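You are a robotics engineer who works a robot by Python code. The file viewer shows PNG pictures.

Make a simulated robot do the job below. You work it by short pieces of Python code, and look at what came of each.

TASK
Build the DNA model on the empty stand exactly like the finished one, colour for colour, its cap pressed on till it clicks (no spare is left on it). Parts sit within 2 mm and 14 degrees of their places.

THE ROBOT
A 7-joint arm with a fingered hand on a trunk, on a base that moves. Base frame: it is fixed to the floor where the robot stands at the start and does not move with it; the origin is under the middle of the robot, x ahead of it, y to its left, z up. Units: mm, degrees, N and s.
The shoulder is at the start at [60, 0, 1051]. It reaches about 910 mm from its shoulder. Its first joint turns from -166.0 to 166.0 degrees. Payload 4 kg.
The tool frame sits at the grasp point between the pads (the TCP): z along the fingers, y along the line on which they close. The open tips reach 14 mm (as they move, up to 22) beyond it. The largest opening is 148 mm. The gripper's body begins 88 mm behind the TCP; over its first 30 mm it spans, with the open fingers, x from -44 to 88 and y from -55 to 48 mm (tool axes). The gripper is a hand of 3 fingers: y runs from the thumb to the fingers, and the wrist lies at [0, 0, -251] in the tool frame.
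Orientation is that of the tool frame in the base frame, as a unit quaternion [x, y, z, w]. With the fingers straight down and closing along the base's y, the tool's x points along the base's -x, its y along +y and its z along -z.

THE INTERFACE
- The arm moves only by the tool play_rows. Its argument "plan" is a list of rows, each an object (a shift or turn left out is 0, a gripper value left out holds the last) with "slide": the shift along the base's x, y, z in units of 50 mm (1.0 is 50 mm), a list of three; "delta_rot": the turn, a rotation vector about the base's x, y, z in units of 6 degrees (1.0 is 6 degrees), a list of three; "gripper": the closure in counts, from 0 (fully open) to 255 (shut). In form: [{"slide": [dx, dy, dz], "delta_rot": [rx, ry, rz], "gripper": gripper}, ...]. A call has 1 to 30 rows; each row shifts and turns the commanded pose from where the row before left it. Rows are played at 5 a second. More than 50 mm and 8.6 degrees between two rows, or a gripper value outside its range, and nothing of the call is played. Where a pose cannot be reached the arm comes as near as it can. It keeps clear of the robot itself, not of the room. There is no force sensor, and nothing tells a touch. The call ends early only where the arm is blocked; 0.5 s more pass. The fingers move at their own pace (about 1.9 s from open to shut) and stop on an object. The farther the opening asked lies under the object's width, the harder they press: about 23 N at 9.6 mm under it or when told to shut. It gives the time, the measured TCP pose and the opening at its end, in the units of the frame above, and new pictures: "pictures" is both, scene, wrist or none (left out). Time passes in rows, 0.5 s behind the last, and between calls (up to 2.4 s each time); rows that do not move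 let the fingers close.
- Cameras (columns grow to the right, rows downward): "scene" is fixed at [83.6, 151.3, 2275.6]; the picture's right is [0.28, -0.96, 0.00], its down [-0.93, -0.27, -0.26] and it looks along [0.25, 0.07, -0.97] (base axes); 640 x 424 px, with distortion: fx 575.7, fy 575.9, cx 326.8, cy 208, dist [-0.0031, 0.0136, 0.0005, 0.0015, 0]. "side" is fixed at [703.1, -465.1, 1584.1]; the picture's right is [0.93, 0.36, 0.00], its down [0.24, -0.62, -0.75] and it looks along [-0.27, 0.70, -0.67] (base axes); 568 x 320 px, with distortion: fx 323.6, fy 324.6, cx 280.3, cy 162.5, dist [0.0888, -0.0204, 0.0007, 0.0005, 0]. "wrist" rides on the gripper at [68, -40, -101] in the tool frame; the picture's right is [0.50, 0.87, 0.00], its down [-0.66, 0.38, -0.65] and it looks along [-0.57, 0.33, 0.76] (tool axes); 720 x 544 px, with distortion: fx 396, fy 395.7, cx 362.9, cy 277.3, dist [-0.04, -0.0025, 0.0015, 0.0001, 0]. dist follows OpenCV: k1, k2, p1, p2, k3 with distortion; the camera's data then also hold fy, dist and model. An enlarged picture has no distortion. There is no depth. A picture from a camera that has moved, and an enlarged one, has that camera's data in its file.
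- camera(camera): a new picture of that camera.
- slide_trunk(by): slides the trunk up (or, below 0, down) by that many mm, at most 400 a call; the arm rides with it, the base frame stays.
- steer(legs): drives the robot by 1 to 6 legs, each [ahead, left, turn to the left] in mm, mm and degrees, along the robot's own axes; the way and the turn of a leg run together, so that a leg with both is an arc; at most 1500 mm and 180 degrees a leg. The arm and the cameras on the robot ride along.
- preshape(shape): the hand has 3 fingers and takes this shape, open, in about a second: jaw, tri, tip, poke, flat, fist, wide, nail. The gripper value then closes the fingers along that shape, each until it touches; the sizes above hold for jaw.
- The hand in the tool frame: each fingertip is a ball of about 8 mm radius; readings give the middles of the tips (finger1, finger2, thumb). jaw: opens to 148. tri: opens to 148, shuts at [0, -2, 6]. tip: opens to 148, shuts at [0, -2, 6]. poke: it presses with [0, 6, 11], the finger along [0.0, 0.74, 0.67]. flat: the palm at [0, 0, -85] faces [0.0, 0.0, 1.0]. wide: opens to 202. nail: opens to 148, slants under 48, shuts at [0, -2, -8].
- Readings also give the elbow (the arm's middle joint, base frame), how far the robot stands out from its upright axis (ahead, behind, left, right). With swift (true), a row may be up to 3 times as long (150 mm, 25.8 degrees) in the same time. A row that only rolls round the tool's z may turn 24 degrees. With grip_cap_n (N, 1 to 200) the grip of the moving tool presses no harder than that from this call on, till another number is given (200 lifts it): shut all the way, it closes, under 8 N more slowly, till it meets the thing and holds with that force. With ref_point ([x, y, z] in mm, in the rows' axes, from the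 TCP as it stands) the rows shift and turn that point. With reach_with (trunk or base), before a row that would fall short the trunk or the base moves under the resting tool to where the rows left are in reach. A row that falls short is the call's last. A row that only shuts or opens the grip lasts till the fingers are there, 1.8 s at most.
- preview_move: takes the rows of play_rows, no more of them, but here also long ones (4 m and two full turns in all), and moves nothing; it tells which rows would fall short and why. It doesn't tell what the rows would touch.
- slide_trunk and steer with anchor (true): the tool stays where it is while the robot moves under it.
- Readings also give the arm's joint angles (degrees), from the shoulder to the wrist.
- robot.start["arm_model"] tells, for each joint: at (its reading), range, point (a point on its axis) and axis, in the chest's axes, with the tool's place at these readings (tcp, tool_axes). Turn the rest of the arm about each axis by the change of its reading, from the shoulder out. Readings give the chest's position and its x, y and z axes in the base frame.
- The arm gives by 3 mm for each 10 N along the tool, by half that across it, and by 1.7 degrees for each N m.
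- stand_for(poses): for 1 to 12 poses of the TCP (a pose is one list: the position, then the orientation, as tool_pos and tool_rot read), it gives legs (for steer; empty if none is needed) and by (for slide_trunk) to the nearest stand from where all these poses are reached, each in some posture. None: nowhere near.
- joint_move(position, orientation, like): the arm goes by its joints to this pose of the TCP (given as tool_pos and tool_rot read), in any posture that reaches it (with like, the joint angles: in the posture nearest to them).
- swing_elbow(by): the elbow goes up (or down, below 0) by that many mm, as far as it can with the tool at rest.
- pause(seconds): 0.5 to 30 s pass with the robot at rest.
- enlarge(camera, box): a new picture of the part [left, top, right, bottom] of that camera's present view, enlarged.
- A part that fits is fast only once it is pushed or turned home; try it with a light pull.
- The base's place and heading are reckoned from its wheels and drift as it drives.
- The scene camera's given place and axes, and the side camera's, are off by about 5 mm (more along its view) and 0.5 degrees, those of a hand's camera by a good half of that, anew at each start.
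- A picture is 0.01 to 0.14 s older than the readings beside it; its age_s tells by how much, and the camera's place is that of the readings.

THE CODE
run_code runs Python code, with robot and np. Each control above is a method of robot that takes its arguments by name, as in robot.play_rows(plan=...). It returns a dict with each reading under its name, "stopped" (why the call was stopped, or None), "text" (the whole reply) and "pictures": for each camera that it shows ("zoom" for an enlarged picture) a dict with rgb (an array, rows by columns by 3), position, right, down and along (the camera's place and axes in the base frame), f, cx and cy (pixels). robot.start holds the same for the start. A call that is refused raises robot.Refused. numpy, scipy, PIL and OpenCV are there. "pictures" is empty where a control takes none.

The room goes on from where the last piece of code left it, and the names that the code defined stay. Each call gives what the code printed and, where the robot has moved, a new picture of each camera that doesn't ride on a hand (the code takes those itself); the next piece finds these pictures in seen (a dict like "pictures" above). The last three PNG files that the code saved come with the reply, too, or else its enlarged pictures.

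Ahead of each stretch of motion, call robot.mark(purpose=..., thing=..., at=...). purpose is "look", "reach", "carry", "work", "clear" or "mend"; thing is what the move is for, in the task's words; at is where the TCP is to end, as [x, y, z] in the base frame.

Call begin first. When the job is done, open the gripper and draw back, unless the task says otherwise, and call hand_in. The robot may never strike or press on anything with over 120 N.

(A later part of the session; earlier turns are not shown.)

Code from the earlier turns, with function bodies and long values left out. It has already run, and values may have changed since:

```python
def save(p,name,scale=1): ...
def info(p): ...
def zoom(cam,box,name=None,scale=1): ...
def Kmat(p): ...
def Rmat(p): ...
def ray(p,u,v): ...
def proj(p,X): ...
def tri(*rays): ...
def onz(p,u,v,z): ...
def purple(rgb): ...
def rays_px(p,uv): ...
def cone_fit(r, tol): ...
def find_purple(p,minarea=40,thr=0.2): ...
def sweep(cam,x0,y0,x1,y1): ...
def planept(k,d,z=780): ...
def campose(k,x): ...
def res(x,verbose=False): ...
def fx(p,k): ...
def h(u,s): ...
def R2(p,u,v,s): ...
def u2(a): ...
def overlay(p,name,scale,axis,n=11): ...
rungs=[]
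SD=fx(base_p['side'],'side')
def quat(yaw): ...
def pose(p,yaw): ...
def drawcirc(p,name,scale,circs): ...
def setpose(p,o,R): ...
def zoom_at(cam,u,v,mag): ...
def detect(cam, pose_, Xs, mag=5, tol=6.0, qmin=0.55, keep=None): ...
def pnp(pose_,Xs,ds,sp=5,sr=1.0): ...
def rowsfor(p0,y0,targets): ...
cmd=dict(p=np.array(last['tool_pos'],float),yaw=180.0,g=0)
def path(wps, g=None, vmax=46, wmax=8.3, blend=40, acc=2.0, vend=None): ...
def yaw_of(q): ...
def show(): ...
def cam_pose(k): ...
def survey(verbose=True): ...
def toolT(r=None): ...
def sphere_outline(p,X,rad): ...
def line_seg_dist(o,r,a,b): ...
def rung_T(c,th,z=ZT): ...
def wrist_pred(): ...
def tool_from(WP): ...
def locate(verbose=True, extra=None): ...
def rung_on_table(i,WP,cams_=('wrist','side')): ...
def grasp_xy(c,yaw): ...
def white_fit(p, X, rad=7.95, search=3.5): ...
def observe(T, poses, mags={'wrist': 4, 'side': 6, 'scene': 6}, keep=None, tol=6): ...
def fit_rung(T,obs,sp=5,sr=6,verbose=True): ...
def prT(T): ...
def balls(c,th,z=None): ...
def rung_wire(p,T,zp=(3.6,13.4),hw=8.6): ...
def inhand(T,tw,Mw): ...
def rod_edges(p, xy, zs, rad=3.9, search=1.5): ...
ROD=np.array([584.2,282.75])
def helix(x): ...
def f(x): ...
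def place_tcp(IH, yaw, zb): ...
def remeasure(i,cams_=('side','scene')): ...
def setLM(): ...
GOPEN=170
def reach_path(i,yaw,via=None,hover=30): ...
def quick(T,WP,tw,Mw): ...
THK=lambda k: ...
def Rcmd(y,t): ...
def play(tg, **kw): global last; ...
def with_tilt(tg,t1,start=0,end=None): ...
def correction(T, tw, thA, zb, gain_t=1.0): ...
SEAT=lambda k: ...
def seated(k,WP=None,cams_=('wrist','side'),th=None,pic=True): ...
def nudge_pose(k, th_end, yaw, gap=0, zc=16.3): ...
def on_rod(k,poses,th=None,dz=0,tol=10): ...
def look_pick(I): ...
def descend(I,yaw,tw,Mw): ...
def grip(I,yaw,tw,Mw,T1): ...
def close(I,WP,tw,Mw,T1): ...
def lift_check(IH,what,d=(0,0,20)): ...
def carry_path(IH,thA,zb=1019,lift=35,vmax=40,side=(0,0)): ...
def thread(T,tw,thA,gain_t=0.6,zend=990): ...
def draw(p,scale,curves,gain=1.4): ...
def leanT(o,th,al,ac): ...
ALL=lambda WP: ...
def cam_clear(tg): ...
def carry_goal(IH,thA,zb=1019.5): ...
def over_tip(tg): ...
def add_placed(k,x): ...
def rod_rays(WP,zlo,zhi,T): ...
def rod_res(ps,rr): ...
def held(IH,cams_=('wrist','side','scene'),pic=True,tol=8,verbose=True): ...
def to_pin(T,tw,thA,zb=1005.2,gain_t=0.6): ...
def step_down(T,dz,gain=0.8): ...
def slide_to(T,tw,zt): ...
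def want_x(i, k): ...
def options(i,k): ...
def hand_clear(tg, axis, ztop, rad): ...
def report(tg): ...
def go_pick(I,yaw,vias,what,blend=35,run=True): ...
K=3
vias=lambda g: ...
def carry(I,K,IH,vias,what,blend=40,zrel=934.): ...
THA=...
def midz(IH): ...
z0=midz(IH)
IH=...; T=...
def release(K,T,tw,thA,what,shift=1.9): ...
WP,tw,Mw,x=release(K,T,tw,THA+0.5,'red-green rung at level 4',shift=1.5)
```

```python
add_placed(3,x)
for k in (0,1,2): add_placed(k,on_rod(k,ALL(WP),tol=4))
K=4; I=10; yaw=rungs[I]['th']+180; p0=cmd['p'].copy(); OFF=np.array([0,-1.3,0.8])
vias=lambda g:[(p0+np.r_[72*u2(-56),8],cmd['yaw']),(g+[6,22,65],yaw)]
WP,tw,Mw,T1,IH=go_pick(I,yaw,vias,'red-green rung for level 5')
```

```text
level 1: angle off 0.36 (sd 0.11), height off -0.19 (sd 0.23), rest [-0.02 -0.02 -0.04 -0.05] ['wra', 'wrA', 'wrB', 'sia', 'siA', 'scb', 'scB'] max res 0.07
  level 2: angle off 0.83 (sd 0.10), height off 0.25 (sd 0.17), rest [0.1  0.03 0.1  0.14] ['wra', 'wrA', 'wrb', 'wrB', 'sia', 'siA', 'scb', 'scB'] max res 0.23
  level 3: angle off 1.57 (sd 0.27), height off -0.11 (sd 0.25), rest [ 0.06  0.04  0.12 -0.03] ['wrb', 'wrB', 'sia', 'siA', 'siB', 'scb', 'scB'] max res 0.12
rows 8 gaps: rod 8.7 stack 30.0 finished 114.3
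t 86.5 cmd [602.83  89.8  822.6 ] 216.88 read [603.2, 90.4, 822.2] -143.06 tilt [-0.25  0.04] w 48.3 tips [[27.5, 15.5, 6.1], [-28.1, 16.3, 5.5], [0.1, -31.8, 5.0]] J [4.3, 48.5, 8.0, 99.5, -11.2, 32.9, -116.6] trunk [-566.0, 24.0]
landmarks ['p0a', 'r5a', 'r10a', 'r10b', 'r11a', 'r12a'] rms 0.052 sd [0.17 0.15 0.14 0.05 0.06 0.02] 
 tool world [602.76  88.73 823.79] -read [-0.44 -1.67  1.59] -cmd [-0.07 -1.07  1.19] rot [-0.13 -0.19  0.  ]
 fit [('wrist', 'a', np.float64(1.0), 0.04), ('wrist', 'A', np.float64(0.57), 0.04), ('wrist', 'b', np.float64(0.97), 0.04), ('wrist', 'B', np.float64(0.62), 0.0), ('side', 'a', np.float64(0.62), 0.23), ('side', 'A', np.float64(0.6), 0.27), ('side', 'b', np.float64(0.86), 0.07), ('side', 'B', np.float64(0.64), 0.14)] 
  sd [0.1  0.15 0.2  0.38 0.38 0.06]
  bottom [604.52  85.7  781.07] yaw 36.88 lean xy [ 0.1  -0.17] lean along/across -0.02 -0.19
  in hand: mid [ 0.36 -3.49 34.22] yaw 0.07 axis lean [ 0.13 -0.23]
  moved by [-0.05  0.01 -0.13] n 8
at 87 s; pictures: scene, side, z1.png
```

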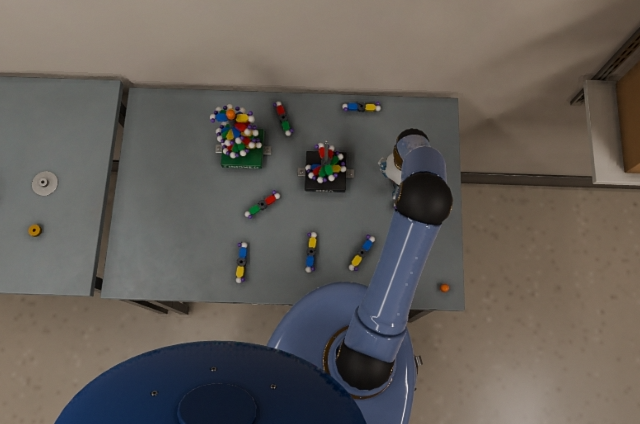

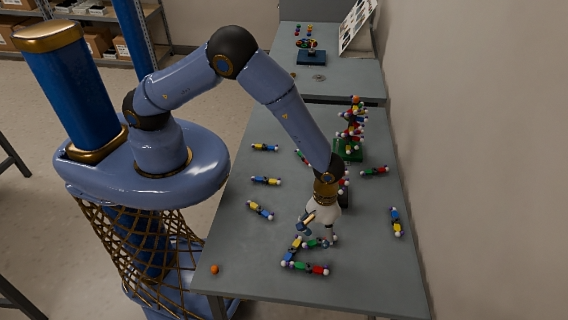

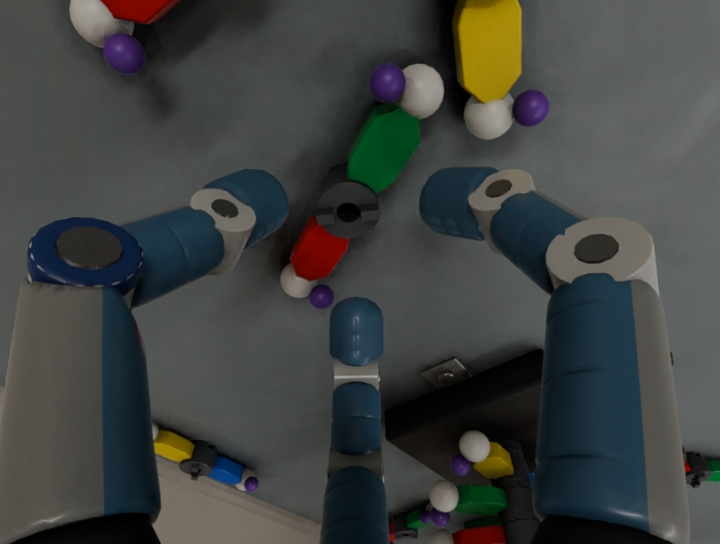

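```python
DX=0.2
WP,tw,Mw,T2,IH=grip(I,yaw,tw,Mw,T1)
```

```text
t 87.8 cmd [602.5   89.27 795.44] 216.83 read [603.4, 89.5, 796.5] -143.06 tilt [-0.25  0.04] w 48.3 tips [[27.5, 15.5, 6.1], [-28.1, 16.3, 5.5], [0.1, -31.8, 5.0]] J [4.0, 52.0, 7.4, 98.7, -11.9, 30.2, -116.0] trunk [-566.0, 24.0]
landmarks ['p0a', 'r5a', 'r10a', 'r10b', 'r11a', 'r12a'] rms 0.046 sd [0.13 0.12 0.11 0.05 0.06 0.02] 
 tool world [602.36  88.04 796.84] -read [-1.04 -1.46  0.34] -cmd [-0.14 -1.23  1.39] rot [-0.17 -0.24  0.01]
  in hand: mid [-0.33 -3.19  7.27] yaw 0.07 axis lean [ 0.11 -0.29]
t 89.9 cmd [602.5   89.27 795.44] 216.83 read [603.4, 89.5, 796.6] -143.06 tilt [-0.22 -0.07] w 24.5 tips [[17.3, 10.8, 5.1], [-12.1, 8.4, 5.5], [0.2, -23.6, 5.7]] J [4.0, 52.0, 7.4, 98.7, -11.9, 30.2, -116.0] trunk [-566.0, 24.0]
  n 4  bottom [605.22  84.21 781.3 ] yaw 38.34 lean xy [ 0.68 -1.98] lean along/across -0.69 -1.98
  in hand: mid [ 0.1  -5.06  7.05] yaw -1.39 axis lean [ 0.74 -2.09]
at 90 s; pictures: scene, side, z1.png
```

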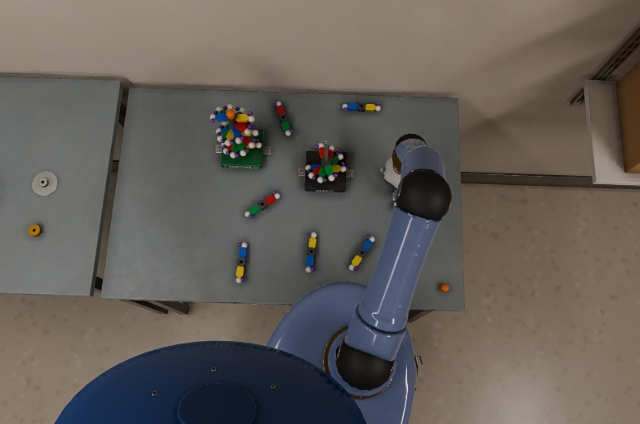

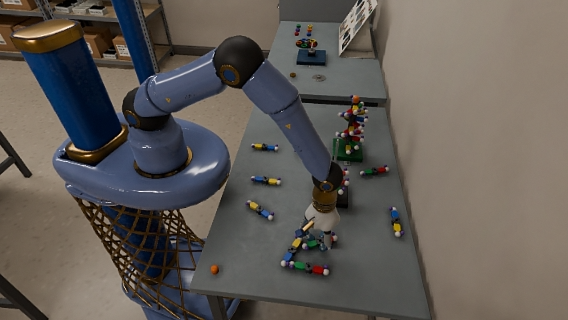

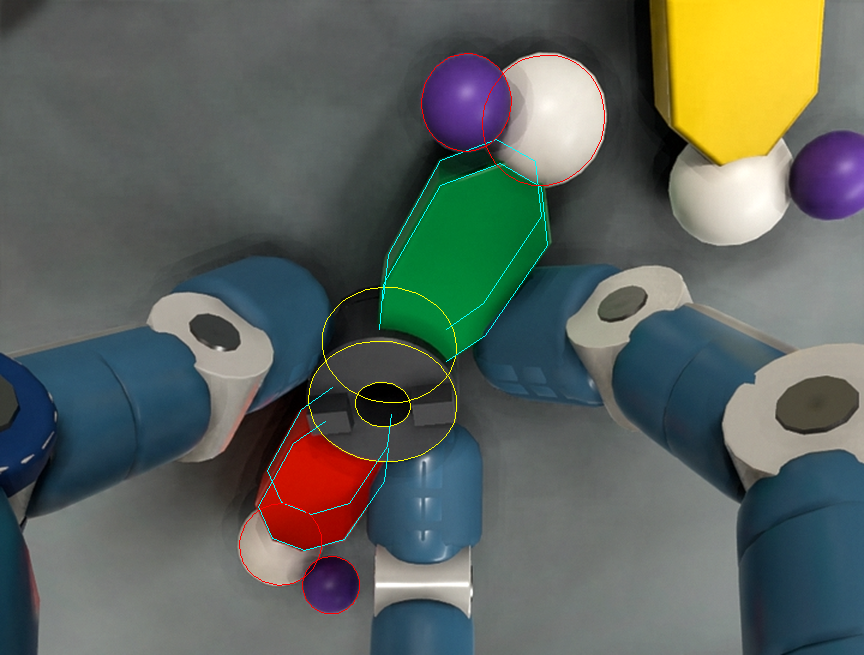

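```python
p0=cmd['p'].copy(); y0=cmd['yaw']
THA=carry(I,K,IH,lambda g,y:[(p0+[0,0,45],y0-1),([598,150,g[2]+14],y0+0.68*(y-y0))],'red-green rung to level 5 on the rod',blend=[20,55])
WP,tw,Mw,T,IH=held(IH)
```

```text
yaw 66.9 tilt [1.5  1.63] over tip 5.2
rows 22 gaps: rod 16.5 stack 81.6 finished 133.5
t 94.8 cmd [ 589.22  281.39 1033.46] 66.9 read [589.8, 282.2, 1034.3] 66.89 tilt [-1.58  1.56] w 24.0 tips [[17.2, 11.4, 5.4], [-12.1, 8.4, 5.5], [0.2, -23.6, 5.7]] J [-37.1, 33.0, -20.7, 85.2, 14.6, 65.2, 36.2] trunk [-566.0, 24.0]
  landmarks 10 cam shift [ 0.19 -0.53  0.17] rod edges 24 med 0.03 ['wra 0.04', 'wrA 0.15', 'wrb 0.03', 'wrB 0.06', 'sia 0.20', 'siA 0.13', 'siB 0.76', 'scb 0.06', 'scB 0.22'] 
  sd [0.16 0.12 0.23 0.24 0.62 0.06] tool [ 589.61  281.42 1034.99] -cmd [0.39 0.03 1.53]
  bottom [ 584.57  283.6  1019.45] yaw -113.01 lean xy [-0.07  0.02] lean along/across 0.01 -0.07
  in hand: mid [-0.1  -5.23  7.25] yaw -0.21 axis lean [ 0.91 -2.24]
  hole off rod: bottom [0.37 0.85] at 3.5 [0.37 0.85] top [0.35 0.85]
at 95 s; pictures: scene, side, z1.png
```

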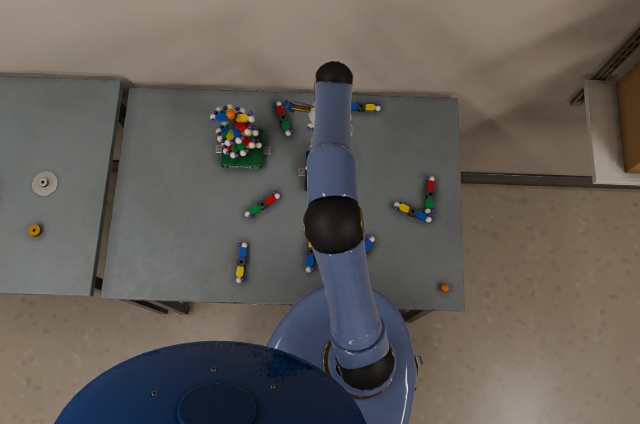

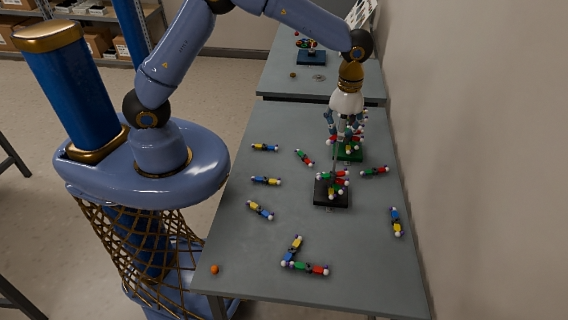

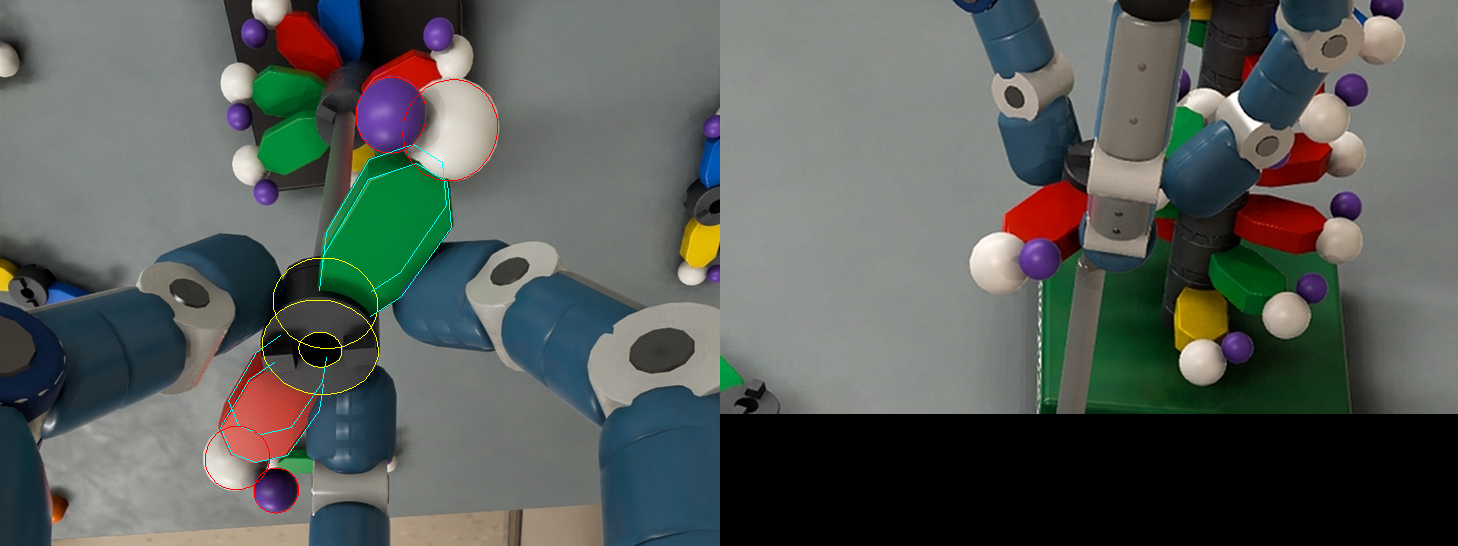

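```python
def eoff(T): return np.linalg.norm((T[0]+T[1][:,2]*1.5)[:2]-ROD)
def lean(T): return np.degrees(np.linalg.norm(T[1][:2,2]))
def thread(S,thA,stage=0):
    WP,tw,Mw,T,IH=S
    if stage==0:
        to_pin(T,tw,thA,zb=1005.2); WP,tw,Mw,T,IH=held(IH)
    for it in range(3):
        if eoff(T)<0.42: break
        if lean(T)>3.5 or T[0][2]>1008: print('CHECK: on the tip'); return False,(WP,tw,Mw,T,IH)
        step_down(T,max(0,T[0][2]-1004.6),gain=0.7); WP,tw,Mw,T,IH=held(IH)
    if eoff(T)>0.5 or lean(T)>3: print('CHECK: not centred'); return False,(WP,tw,Mw,T,IH)
    for zt in (999.8,995.0):
        z0=midz(IH); step_down(T,T[0][2]-zt,gain=0.5); WP,tw,Mw,T,IH=held(IH)
        if T[0][2]>zt+1.6 or z0-midz(IH)>1.2 or lean(T)>4.2: print('CHECK: caught?'); return False,(WP,tw,Mw,T,IH)
    return True,(WP,tw,Mw,T,IH)
ok,S=thread((WP,tw,Mw,T,IH),THA+1.0); WP,tw,Mw,T,IH=S
if ok: slide_to(T,tw,934.0); WP,tw,Mw,T,IH=held(IH)
```

```text
trim [ -0.29  -0.66 -14.25] 2.31 [0.01 0.04]
t 96.1 cmd [ 588.93  280.73 1019.22] 69.2 read [588.4, 282.1, 1018.0] 69.11 tilt [-1.68  1.63] w 24.9 tips [[17.9, 9.7, 4.1], [-12.1, 8.4, 5.5], [0.2, -23.6, 5.7]] J [-36.5, 33.8, -19.9, 86.7, 14.6, 62.9, 33.7] trunk [-566.0, 24.0]
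  landmarks 10 cam shift [ 0.26 -0.53  0.18] rod edges 22 med 0.03 ['wra 0.04', 'wrA 0.09', 'wrb 0.03', 'wrB 0.08', 'sia 0.27', 'siA 0.21', 'scb 0.37', 'scB 0.30'] 
  sd [0.17 0.13 0.33 0.33 0.64 0.06] tool [ 588.96  280.21 1019.61] -cmd [ 0.03 -0.51  0.4 ]
  bottom [ 583.83  282.88 1004.85] yaw -109.68 lean xy [-1.23 -0.94] lean along/across 1.30 -0.84
  in hand: mid [ 0.35 -5.62  6.48] yaw -1.33 axis lean [-0.42 -2.97]
  hole off rod: bottom [-0.37  0.13] at 3.5 [-0.45  0.07] top [-0.74 -0.15]
t 96.9 cmd [ 589.14  280.68 1014.16] 69.2 read [589.2, 282.2, 1013.9] 69.11 tilt [-1.74  1.72] w 24.8 tips [[17.9, 9.7, 4.1], [-12.1, 8.4, 5.5], [0.2, -23.6, 5.7]] J [-36.4, 34.2, -19.7, 86.9, 14.8, 62.3, 33.6] trunk [-566.0, 24.0]
  landmarks 10 cam shift [ 0.22 -0.53  0.22] rod edges 22 med 0.03 ['wra 0.01', 'wrA 0.03', 'wrb 0.03', 'wrB 0.04', 'sia 0.03', 'siA 0.15', 'siB 0.32', 'scb 0.15', 'scB 0.31'] 
  sd [0.16 0.13 0.21 0.22 0.6  0.06] tool [ 589.31  279.98 1014.58] -cmd [ 0.17 -0.71  0.42]
  bottom [584.15 282.43 999.57] yaw -110.40 lean xy [-0.65 -0.49] lean along/across 0.68 -0.44
  in hand: mid [ 0.24 -5.51  6.73] yaw -0.61 axis lean [ 0.2  -2.62]
  hole off rod: bottom [-0.05 -0.32] at 3.5 [-0.09 -0.35] top [-0.24 -0.46]
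t 97.6 cmd [ 589.17  280.85 1009.59] 69.2 read [590.2, 282.7, 1008.5] 69.11 tilt [-1.74  1.72] w 24.8 tips [[17.9, 9.7, 4.1], [-12.1, 8.4, 5.5], [0.2, -23.6, 5.7]] J [-36.4, 34.5, -19.6, 87.2, 14.9, 61.7, 33.5] trunk [-566.0, 24.0]
  landmarks 11 cam shift [ 0.13 -0.15  0.16] rod edges 22 med 0.04 ['wra 0.03', 'wrA 0.08', 'wrb 0.02', 'wrB 0.05', 'sia 0.22', 'siA 0.18', 'scb 0.19', 'scB 0.07'] 
  sd [0.17 0.16 0.24 0.23 0.65 0.06] tool [ 589.28  280.51 1010.45] -cmd [ 0.11 -0.34  0.85]
  bottom [584.06 282.96 995.42] yaw -110.35 lean xy [-0.46 -0.41] lean along/across 0.54 -0.29
  in hand: mid [ 0.24 -5.54  6.74] yaw -0.63 axis lean [ 0.32 -2.45]
  hole off rod: bottom [-0.14  0.21] at 3.5 [-0.17  0.19] top [-0.28  0.09]
t 99.3 cmd [589.27 280.77 933.15] 69.2 read [590.3, 282.7, 934.0] 69.11 tilt [-1.74  1.72] w 24.8 tips [[17.9, 9.7, 4.1], [-12.0, 8.3, 6.2], [0.2, -23.6, 5.7]] J [-34.9, 40.9, -17.4, 90.8, 17.1, 51.8, 31.6] trunk [-566.0, 24.0]
  landmarks 11 cam shift [ 0.06 -0.06  0.02] rod edges 8 med 0.03 ['wra 0.03', 'wrA 0.04', 'wrb 0.02', 'wrB 0.04', 'sia 0.03', 'siA 0.16', 'scb 0.08'] 
  sd [0.18 0.14 0.21 0.26 0.7  0.07] tool [589.44 280.91 934.01] -cmd [0.17 0.14 0.86]
  bottom [584.2  283.14 918.73] yaw -110.59 lean xy [-0.62  0.05] lean along/across 0.17 -0.60
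  in hand: mid [ 0.08 -5.53  6.99] yaw -0.36 axis lean [ 0.67 -2.75]
  hole off rod: bottom [-0.    0.39] at 3.5 [-0.04  0.4 ] top [-0.18  0.41]
at 99 s; pictures: scene, side, z1.png
```

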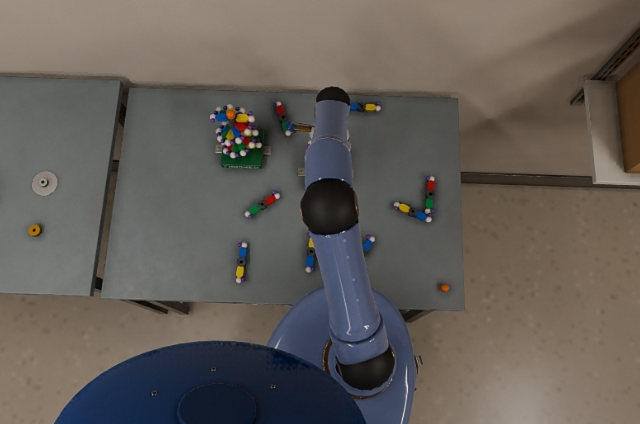

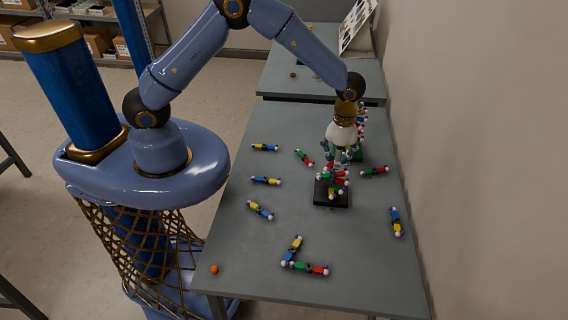

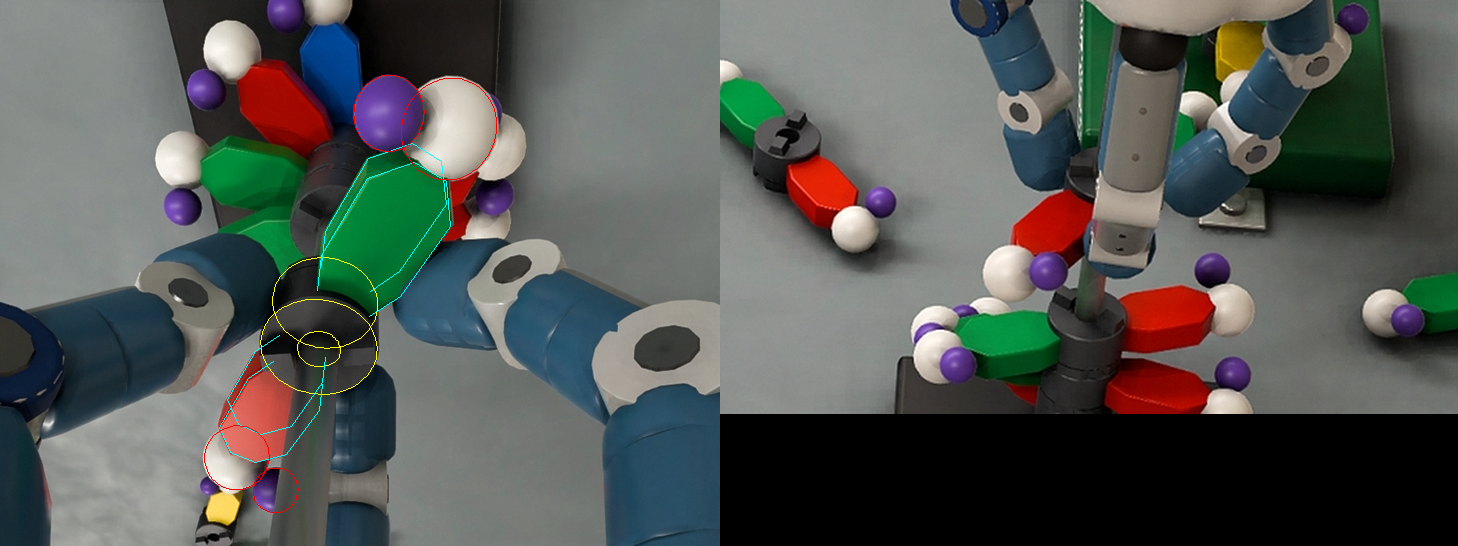

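```python
WP,tw,Mw,x=release(K,T,tw,THA+1.0,'red-green rung at level 5',shift=1.6)
```

```text
t 100.8 cmd [590.77 280.19 933.15] 69.09 read [591.8, 281.5, 932.6] 69.05 tilt [-1.61  1.53] w 48.5 tips [[27.4, 16.1, 6.1], [-28.4, 16.9, 6.1], [-0.1, -32.9, 5.8]] J [-34.8, 41.1, -17.3, 90.6, 17.1, 51.9, 31.5] trunk [-566.0, 24.0]
  level 5: angle off 1.88 (sd 0.09), height off -0.12 (sd 0.27), rest [-0.11 -0.11 -0.07  0.07] ['wra', 'wrA', 'wrB', 'sib', 'siB'] max res 0.06
at 101 s; pictures: scene, side, z2.png
```

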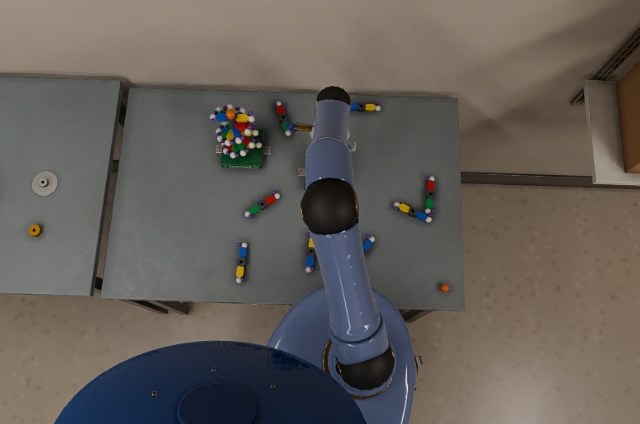

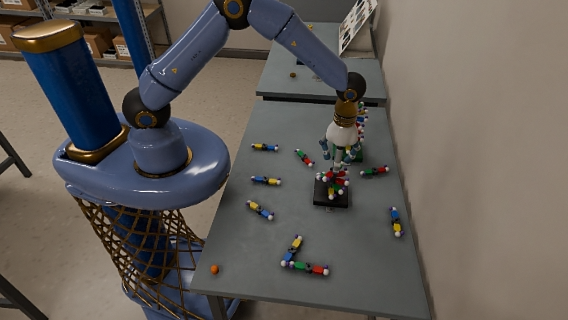

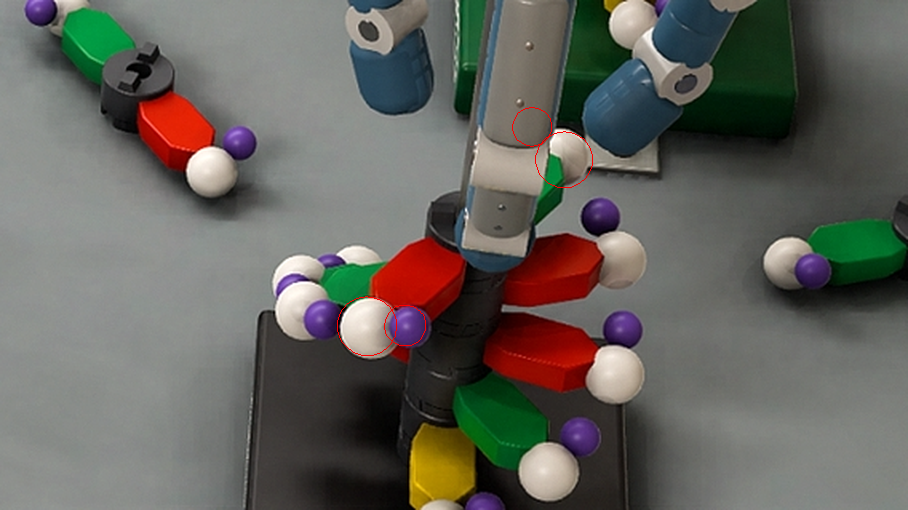

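```python
add_placed(4,x)
K=5; I=2; yaw=rungs[I]['th']; p0=cmd['p'].copy(); OFF=np.array([-0.8,-1.6,1.2])
vias=lambda g:[(p0+np.r_[85*u2(160),10],cmd['yaw']-4),(g+[25,-12,55],yaw+6)]
WP,tw,Mw,T1,IH=go_pick(I,yaw,vias,'yellow-blue rung for level 6')
```

```text
rows 11 gaps: rod 9.0 stack 16.4 finished 76.2
t 103.5 cmd [284.99 422.63 822.2 ] 10.07 read [284.6, 423.7, 822.4] 10.21 tilt [ 0.13 -0.22] w 49.0 tips [[29.3, 15.7, 6.2], [-27.8, 16.3, 5.7], [-0.1, -32.9, 5.8]] J [-84.4, 41.9, -22.0, 121.2, 38.0, 23.7, 111.8] trunk [-566.0, 24.0]
landmarks ['r2a', 'r2b'] rms 0.011 sd [0.42 0.28 0.53 0.12 0.2  0.07] 
 tool world [283.43 422.43 823.67] -read [-1.17 -1.27  1.27] -cmd [-1.55 -0.2   1.47] rot [ 0.02  0.13 -0.11]
 fit [('wrist', 'a', np.float64(0.97), 0.02), ('wrist', 'A', np.float64(0.62), 0.03), ('wrist', 'b', np.float64(0.85), 0.04), ('wrist', 'B', np.float64(0.56), 0.05), ('side', 'a', np.float64(0.82), 0.1), ('side', 'A', np.float64(0.76), 0.07), ('side', 'b', np.float64(0.68), 0.04), ('side', 'B', np.float64(0.32), 1.06)] 
  sd [0.07 0.13 0.08 0.53 0.21 0.05]
  bottom [283.44 424.16 781.13] yaw 10.09 lean xy [-0.19  0.31] lean along/across -0.13 0.33
  in hand: mid [ 0.31 -1.87 34.03] yaw 0.01 axis lean [-0.17 -0.14]
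  moved by [ 0.03 -0.09 -0.07] n 8
at 103 s; pictures: scene, side, z1.png
```

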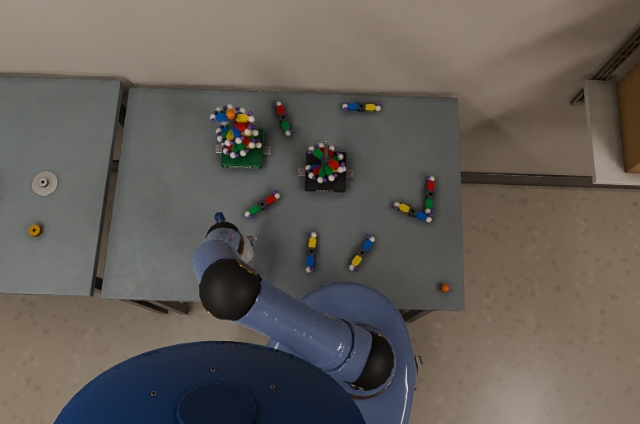

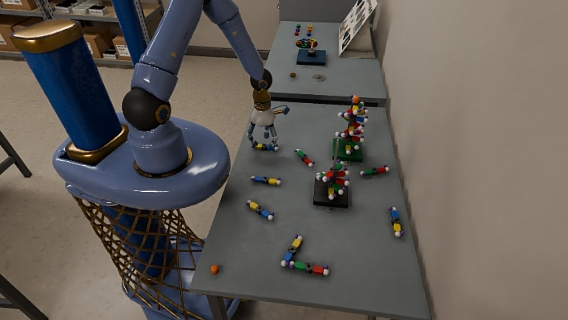

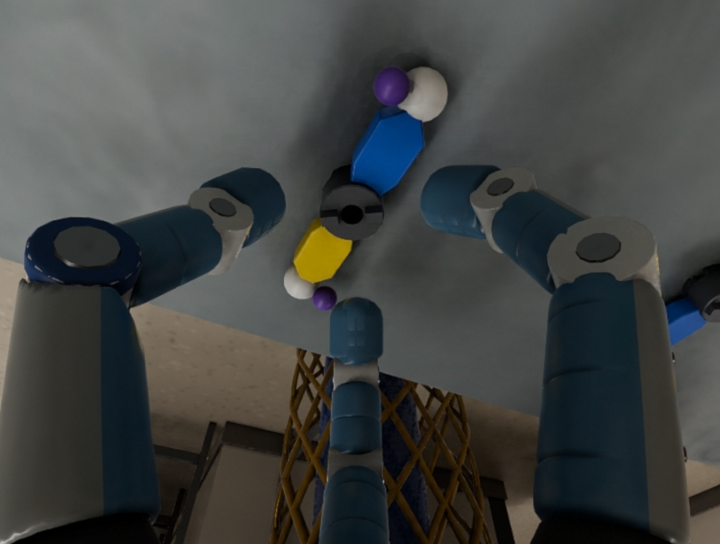

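```python
DX=0.0
WP,tw,Mw,T2,IH=grip(I,yaw,tw,Mw,T1)
```

```text
t 104.5 cmd [285.54 421.2  795.33] 10.05 read [286.0, 420.7, 795.7] 10.21 tilt [0.11 0.01] w 49.0 tips [[29.3, 15.7, 6.2], [-27.8, 16.3, 5.7], [-0.1, -32.9, 5.8]] J [-80.8, 45.6, -18.1, 120.7, 40.5, 19.7, 108.8] trunk [-566.0, 24.0]
landmarks ['r2a', 'r2b'] rms 0.005 sd [0.23 0.23 0.36 0.12 0.14 0.06] 
 tool world [284.48 419.38 796.1 ] -read [-1.52 -1.32  0.4 ] -cmd [-1.06 -1.82  0.77] rot [ 0.02  0.08 -0.03]
  in hand: mid [-0.2  -4.93  6.47] yaw 0.09 axis lean [-0.09 -0.36]
t 106.0 cmd [285.54 421.2  795.33] 10.05 read [285.9, 421.0, 795.8] 10.21 tilt [0.11 0.01] w 24.6 tips [[16.5, 11.6, 5.3], [-14.7, 10.3, 6.3], [-0.5, -23.2, 5.5]] J [-80.8, 45.6, -18.0, 120.7, 40.5, 19.6, 108.8] trunk [-566.0, 24.0]
  n 4  bottom [282.58 423.47 781.47] yaw 8.81 lean xy [0.04 0.88] lean along/across 0.17 0.87
  in hand: mid [-1.12 -4.49  6.14] yaw 1.37 axis lean [ 0.23 -0.89]
at 106 s; pictures: scene, side, z1.png
```

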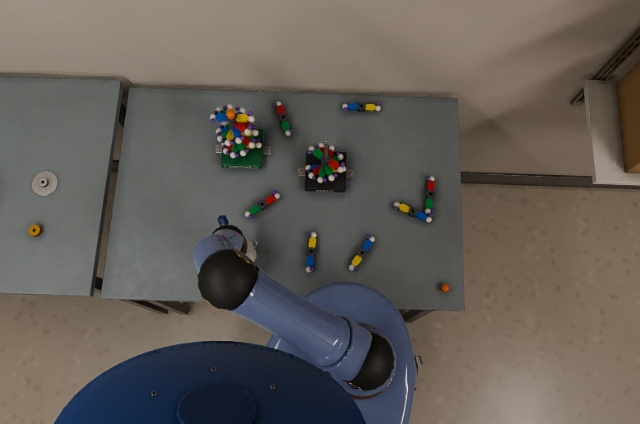

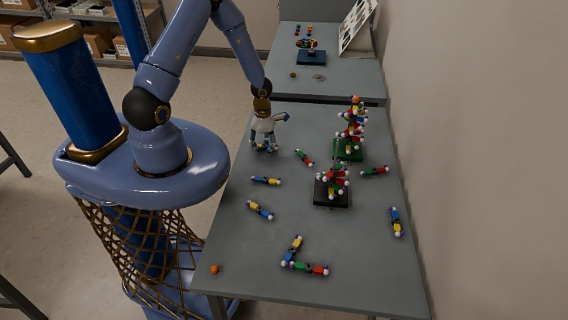

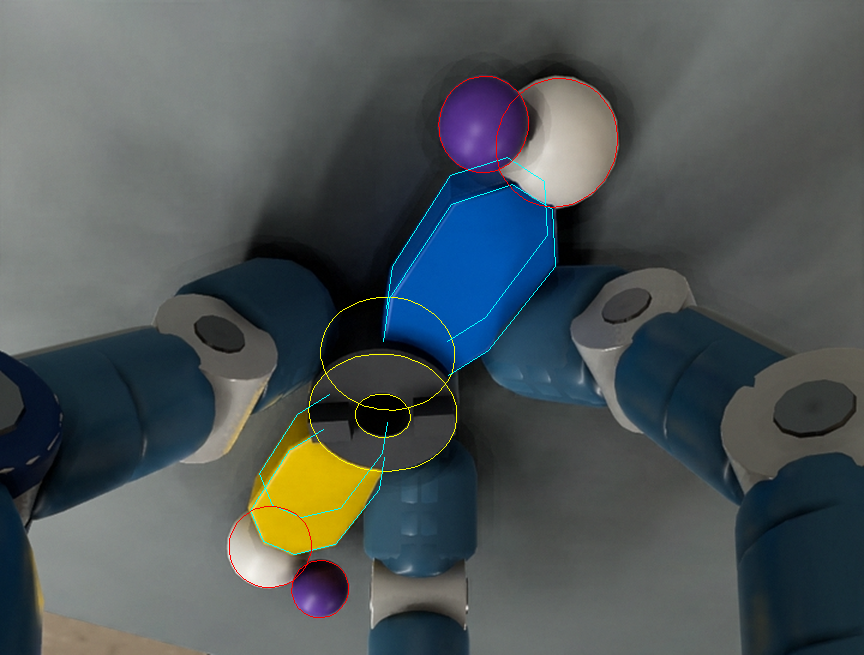

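```python
def std_vias(frac=0.7,back=130):
    p0=cmd['p'].copy(); y0=cmd['yaw']
    def v(g,y):
        d=p0[:2]-g[:2]; d/=np.linalg.norm(d)
        return [(p0+[0,0,42],y0+0.02*(y-y0)),(np.r_[g[:2]+d*back,g[2]+14],y0+frac*(y-y0))]
    return v
THA=carry(I,K,IH,std_vias(),'yellow-blue rung to level 6 on the rod',blend=[22,55])
WP,tw,Mw,T,IH=held(IH)
```

```text
yaw 105.7 tilt [-0.02  0.92] over tip 4.4
rows 15 gaps: rod 7.6 stack 116.0 finished 106.1
t 109.4 cmd [ 588.52  285.94 1032.67] 105.67 read [590.0, 285.4, 1032.4] 106.01 tilt [-0.96 -0.14] w 23.7 tips [[15.8, 11.7, 6.4], [-13.7, 10.1, 4.5], [-0.5, -23.2, 5.5]] J [-36.9, 33.1, -18.8, 85.0, 11.5, 64.7, -0.1] trunk [-566.0, 24.0]
  landmarks 12 cam shift [-0.02 -0.27  0.13] rod edges 26 med 0.02 ['wra 0.03', 'wrA 0.06', 'wrb 0.04', 'wrB 0.09', 'sia 0.22', 'sib 0.24', 'siB 0.10', 'sca 0.14', 'scA 0.23', 'scb 0.08', 'scB 0.33'] 
  sd [0.13 0.1  0.09 0.27 0.5  0.06] tool [ 589.23  284.08 1033.04] -cmd [ 0.71 -1.87  0.37]
  bottom [ 585.43  281.5  1018.4 ] yaw 105.48 lean xy [-0.55  0.04] lean along/across 0.19 0.52
  in hand: mid [-1.43 -4.32  6.22] yaw 0.43 axis lean [ 0.36 -1.56]
  hole off rod: bottom [ 1.23 -1.25] at 3.5 [ 1.2  -1.25] top [ 1.07 -1.24]
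at 109 s; pictures: scene, side, z1.png
```

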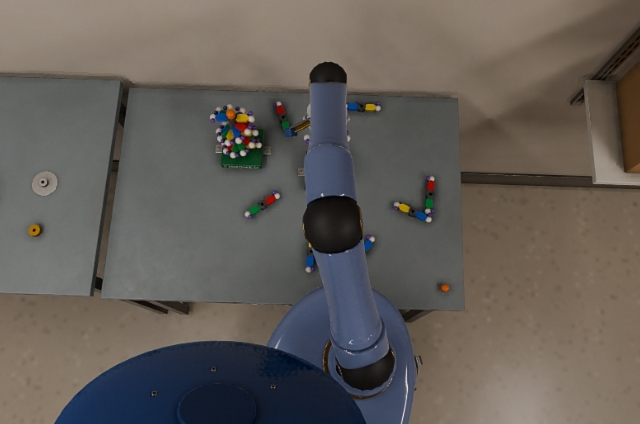

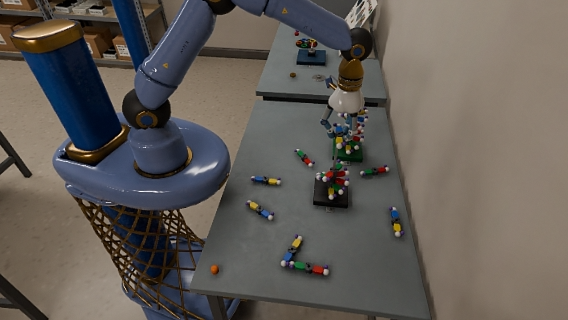

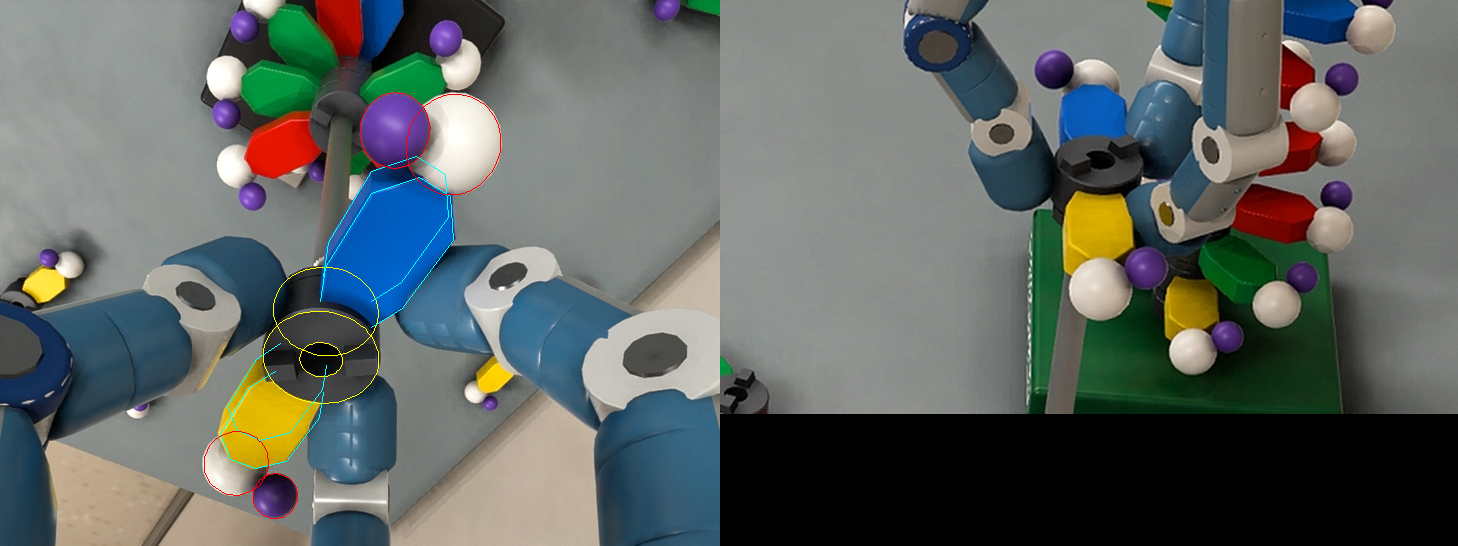

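```python
def typ(y): return np.array([np.interp(y,[-40,69,105,138,177,213],[0.3,0.1,0.0,-0.25,-0.75,-1.15]),np.interp(y,[-40,69,105,138,177,213],[-0.9,-0.5,-0.8,-0.7,-0.25,-0.45])])
def to_pin(T,tw,thA,zb=1005.2,gain_t=0.6):
    p_,y_,t_=correction(T,tw,thA,zb,gain_t); off=tw-cmd['p']
    p_=p_+0.65*np.r_[off[:2]-typ(y_),off[2]-0.6]
    print('trim',p_-cmd['p'],round(y_-cmd['yaw'],2),t_-cmd['tilt']); d=p_-cmd['p']
    play([(cmd['p']+d*[a,a,b],y_,None,t_) for a,b in ((1,0.2),(1,0.52),(1,0.82),(1,1))]); show()
ok,S=thread((WP,tw,Mw,T,IH),THA+1.2); WP,tw,Mw,T,IH=S
if ok: slide_to(T,tw,934.0); WP,tw,Mw,T,IH=held(IH)
```

```text
trim [ -0.67   0.55 -13.37] 0.02 [0.03 0.33]
t 110.7 cmd [ 587.85  286.5  1019.3 ] 105.69 read [588.9, 287.5, 1017.3] 105.85 tilt [-0.89 -0.04] w 23.7 tips [[15.8, 11.7, 6.4], [-13.7, 10.1, 4.5], [-0.5, -23.2, 5.5]] J [-37.0, 34.0, -18.5, 86.2, 11.8, 62.7, 0.0] trunk [-566.0, 24.0]
  landmarks 12 cam shift [-0.21 -0.13 -0.02] rod edges 23 med 0.02 ['wra 0.02', 'wrA 0.03', 'wrb 0.01', 'wrB 0.02', 'sia 0.05', 'sib 0.06', 'siB 0.09', 'sca 0.01', 'scA 0.12', 'scb 0.20', 'scB 0.15'] 
  sd [0.13 0.1  0.09 0.27 0.49 0.05] tool [ 588.41  285.97 1018.8 ] -cmd [ 0.56 -0.52 -0.5 ]
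  bottom [ 584.58  283.32 1004.13] yaw 105.40 lean xy [-0.57  0.16] lean along/across 0.31 0.51
  in hand: mid [-1.48 -4.38  6.24] yaw 0.39 axis lean [ 0.38 -1.43]
  hole off rod: bottom [0.38 0.57] at 3.5 [0.35 0.58] top [0.21 0.61]
t 111.4 cmd [ 587.6  286.1 1019.3] 105.69 read [587.8, 286.7, 1018.2] 105.85 tilt [-1.51 -0.29] w 23.7 tips [[15.8, 11.7, 6.4], [-13.7, 10.1, 4.5], [-0.5, -23.2, 5.5]] J [-36.9, 34.2, -18.5, 85.8, 11.8, 63.4, 0.1] trunk [-566.0, 24.0]
  landmarks 12 cam shift [-0.06 -0.19  0.07] rod edges 20 med 0.03 ['wra 0.02', 'wrA 0.01', 'wrb 0.01', 'wrB 0.05', 'sia 0.03', 'sib 0.14', 'siB 0.08', 'sca 0.09', 'scA 0.06', 'scb 0.07', 'scB 0.18'] 
  sd [0.13 0.1  0.09 0.28 0.51 0.05] tool [ 587.64  285.93 1018.99] -cmd [ 0.04 -0.16 -0.31]
  bottom [ 583.75  283.21 1004.27] yaw 105.39 lean xy [-0.13  0.33] lean along/across 0.36 0.04
  in hand: mid [-1.53 -4.33  6.33] yaw 0.39 axis lean [ 0.44 -1.51]
  hole off rod: bottom [-0.45  0.46] at 3.5 [-0.45  0.48] top [-0.49  0.55]
t 111.9 cmd [ 587.91  285.77 1019.3 ] 105.69 read [588.0, 286.5, 1018.8] 105.94 tilt [-1.35 -0.27] w 23.7 tips [[15.8, 11.7, 6.4], [-13.7, 10.1, 4.5], [-0.5, -23.2, 5.5]] J [-36.8, 34.1, -18.5, 85.8, 11.8, 63.4, 0.0] trunk [-566.0, 24.0]
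  landmarks 12 cam shift [-0.02 -0.26  0.09] rod edges 21 med 0.02 ['wra 0.04', 'wrA 0.02', 'wrb 0.02', 'wrB 0.07', 'sia 0.04', 'sib 0.14', 'siB 0.10', 'sca 0.22', 'scA 0.01', 'scb 0.05', 'scB 0.36'] 
  sd [0.13 0.1  0.09 0.28 0.51 0.05] tool [ 588.03  285.07 1019.65] -cmd [ 0.12 -0.7   0.35]
  bottom [ 584.19  282.29 1004.82] yaw 105.38 lean xy [-0.1   0.37] lean along/across 0.38 -0.00
  in hand: mid [-1.58 -4.29  6.44] yaw 0.40 axis lean [ 0.49 -1.44]
  hole off rod: bottom [-0.01 -0.46] at 3.5 [-0.02 -0.44] top [-0.04 -0.35]
t 112.5 cmd [ 587.92  286.08 1019.08] 105.69 read [588.0, 286.6, 1018.8] 105.94 tilt [-1.26 -0.34] w 23.7 tips [[15.8, 11.7, 6.4], [-13.7, 10.1, 4.5], [-0.5, -23.2, 5.5]] J [-36.9, 34.1, -18.5, 85.8, 11.8, 63.4, 0.0] trunk [-566.0, 24.0]
  landmarks 12 cam shift [-0.01 -0.23  0.08] rod edges 20 med 0.02 ['wra 0.03', 'wrA 0.04', 'wrb 0.04', 'wrB 0.10', 'sia 0.02', 'sib 0.24', 'siB 0.10', 'sca 0.18', 'scA 0.24', 'scb 0.12', 'scB 0.37'] 
  sd [0.13 0.11 0.09 0.28 0.52 0.05] tool [ 588.08  285.17 1019.65] -cmd [ 0.16 -0.91  0.58]
  bottom [ 584.29  282.4  1004.83] yaw 105.30 lean xy [-0.37  0.26] lean along/across 0.35 0.29
  in hand: mid [-1.59 -4.29  6.43] yaw 0.48 axis lean [ 0.45 -1.72]
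  hole off rod: bottom [ 0.09 -0.35] at 3.5 [ 0.07 -0.33] top [-0.02 -0.27]
t 113.4 cmd [ 587.88  286.25 1014.05] 105.69 read [589.8, 288.1, 1013.5] 105.94 tilt [-1.35 -0.27] w 23.7 tips [[15.8, 11.7, 6.4], [-13.7, 10.1, 4.5], [-0.5, -23.2, 5.5]] J [-36.8, 34.5, -18.3, 86.0, 11.9, 62.8, 0.0] trunk [-566.0, 24.0]
  landmarks 12 cam shift [ 0.02 -0.28  0.13] rod edges 22 med 0.02 ['wra 0.04', 'wrA 0.03', 'wrb 0.02', 'wrB 0.06', 'sia 0.05', 'sib 0.14', 'siB 0.06', 'sca 0.11', 'scA 0.06', 'scb 0.10', 'scB 0.11'] 
  sd [0.13 0.1  0.09 0.27 0.51 0.05] tool [ 588.57  285.84 1014.75] -cmd [ 0.69 -0.41  0.7 ]
  bottom [584.61 282.95 999.97] yaw 104.77 lean xy [-0.43  0.27] lean along/across 0.37 0.34
  in hand: mid [-1.66 -4.48  6.39] yaw 1.01 axis lean [ 0.5  -1.77]
  hole off rod: bottom [0.41 0.2 ] at 3.5 [0.39 0.22] top [0.29 0.28]
t 114.3 cmd [ 587.68  286.15 1009.08] 105.69 read [587.6, 286.5, 1009.3] 105.94 tilt [-1.26 -0.34] w 23.6 tips [[15.8, 11.7, 6.4], [-13.7, 10.1, 4.5], [-0.5, -23.2, 5.5]] J [-36.8, 34.8, -18.2, 86.4, 12.0, 62.0, -0.1] trunk [-566.0, 24.0]
  landmarks 12 cam shift [ 0.01 -0.18  0.14] rod edges 20 med 0.02 ['wra 0.02', 'wrA 0.04', 'wrb 0.05', 'wrB 0.05', 'sia 0.10', 'sib 0.24', 'siB 0.08', 'sca 0.05', 'scA 0.17', 'scb 0.08', 'scB 0.03'] 
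  sd [0.14 0.11 0.09 0.28 0.55 0.05] tool [ 587.9   285.92 1009.91] -cmd [ 0.22 -0.23  0.83]
  bottom [583.87 283.04 995.41] yaw 104.74 lean xy [-0.34  0.26] lean along/across 0.33 0.26
  in hand: mid [-1.64 -4.54  6.12] yaw 1.05 axis lean [ 0.44 -1.7 ]
  hole off rod: bottom [-0.33  0.29] at 3.5 [-0.35  0.31] top [-0.43  0.37]
t 116.0 cmd [587.87 285.98 933.17] 105.69 read [587.1, 287.7, 931.4] 105.94 tilt [-1.26 -0.34] w 23.9 tips [[15.4, 11.1, 4.9], [-14.1, 11.0, 5.3], [-0.3, -20.7, 5.7]] J [-35.5, 41.1, -16.1, 90.3, 13.8, 52.0, -1.4] trunk [-566.0, 24.0]
  landmarks 10 cam shift [ 0.14 -0.01  0.15] rod edges 0 med 0.00 ['wra 0.00', 'wrA 0.01', 'wrb 0.06', 'wrB 0.07', 'sia 0.01', 'sib 0.06', 'siB 0.03', 'scb 0.28', 'scB 0.05'] 
  sd [0.13 0.12 0.11 0.28 0.5  0.06] tool [587.33 286.09 932.91] -cmd [-0.54  0.1  -0.26]
  bottom [583.94 282.82 918.67] yaw 108.31 lean xy [-0.49 -0.22] lean along/across -0.05 0.53
  in hand: mid [-2.24 -4.07  5.85] yaw -2.56 axis lean [-0.   -2.01]
  hole off rod: bottom [-0.26  0.07] at 3.5 [-0.29  0.06] top [-0.4   0.01]
at 116 s; pictures: scene, side, z1.png
```

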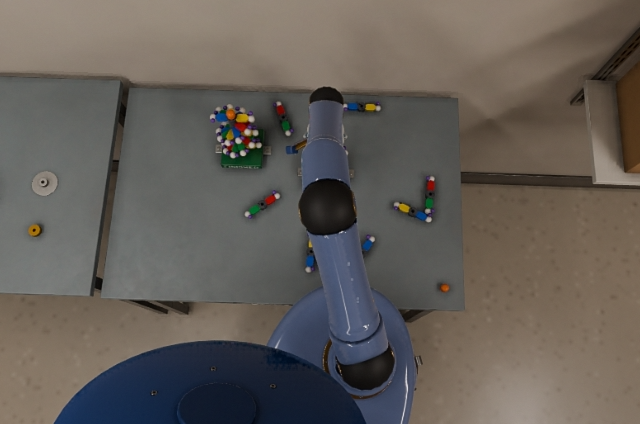

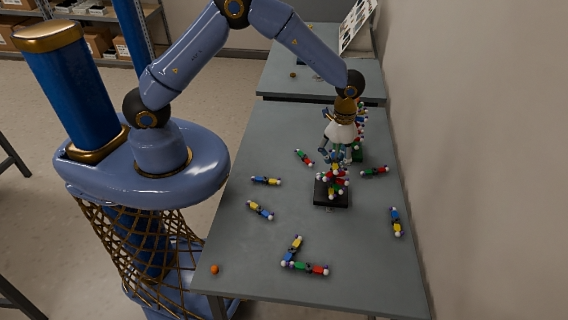

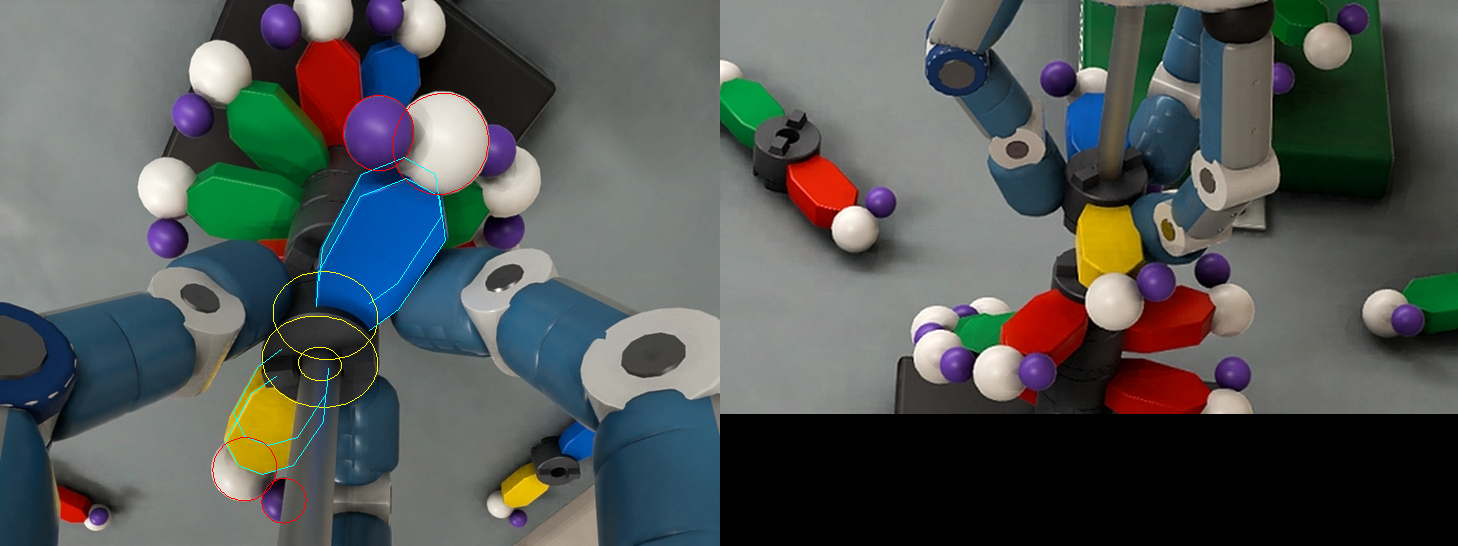

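```python
WP,tw,Mw,x=release(K,T,tw,THA+1.0,'yellow-blue rung at level 6',shift=1.4)
```

```text
t 117.5 cmd [589.39 286.19 933.17] 102.68 read [589.8, 286.5, 932.8] 102.91 tilt [-1.45 -0.16] w 49.5 tips [[28.1, 17.2, 5.3], [-26.8, 16.2, 5.8], [-0.7, -33.4, 6.2]] J [-35.7, 41.3, -16.7, 89.9, 14.3, 52.3, 1.1] trunk [-566.0, 24.0]
  level 6: angle off 2.63 (sd 0.08), height off -0.07 (sd 0.09), rest [ 0.01 -0.09  0.07  0.13] ['wra', 'wrA', 'wrB', 'sia', 'sib', 'siB'] max res 0.09
at 118 s; pictures: scene, side, z2.png
```

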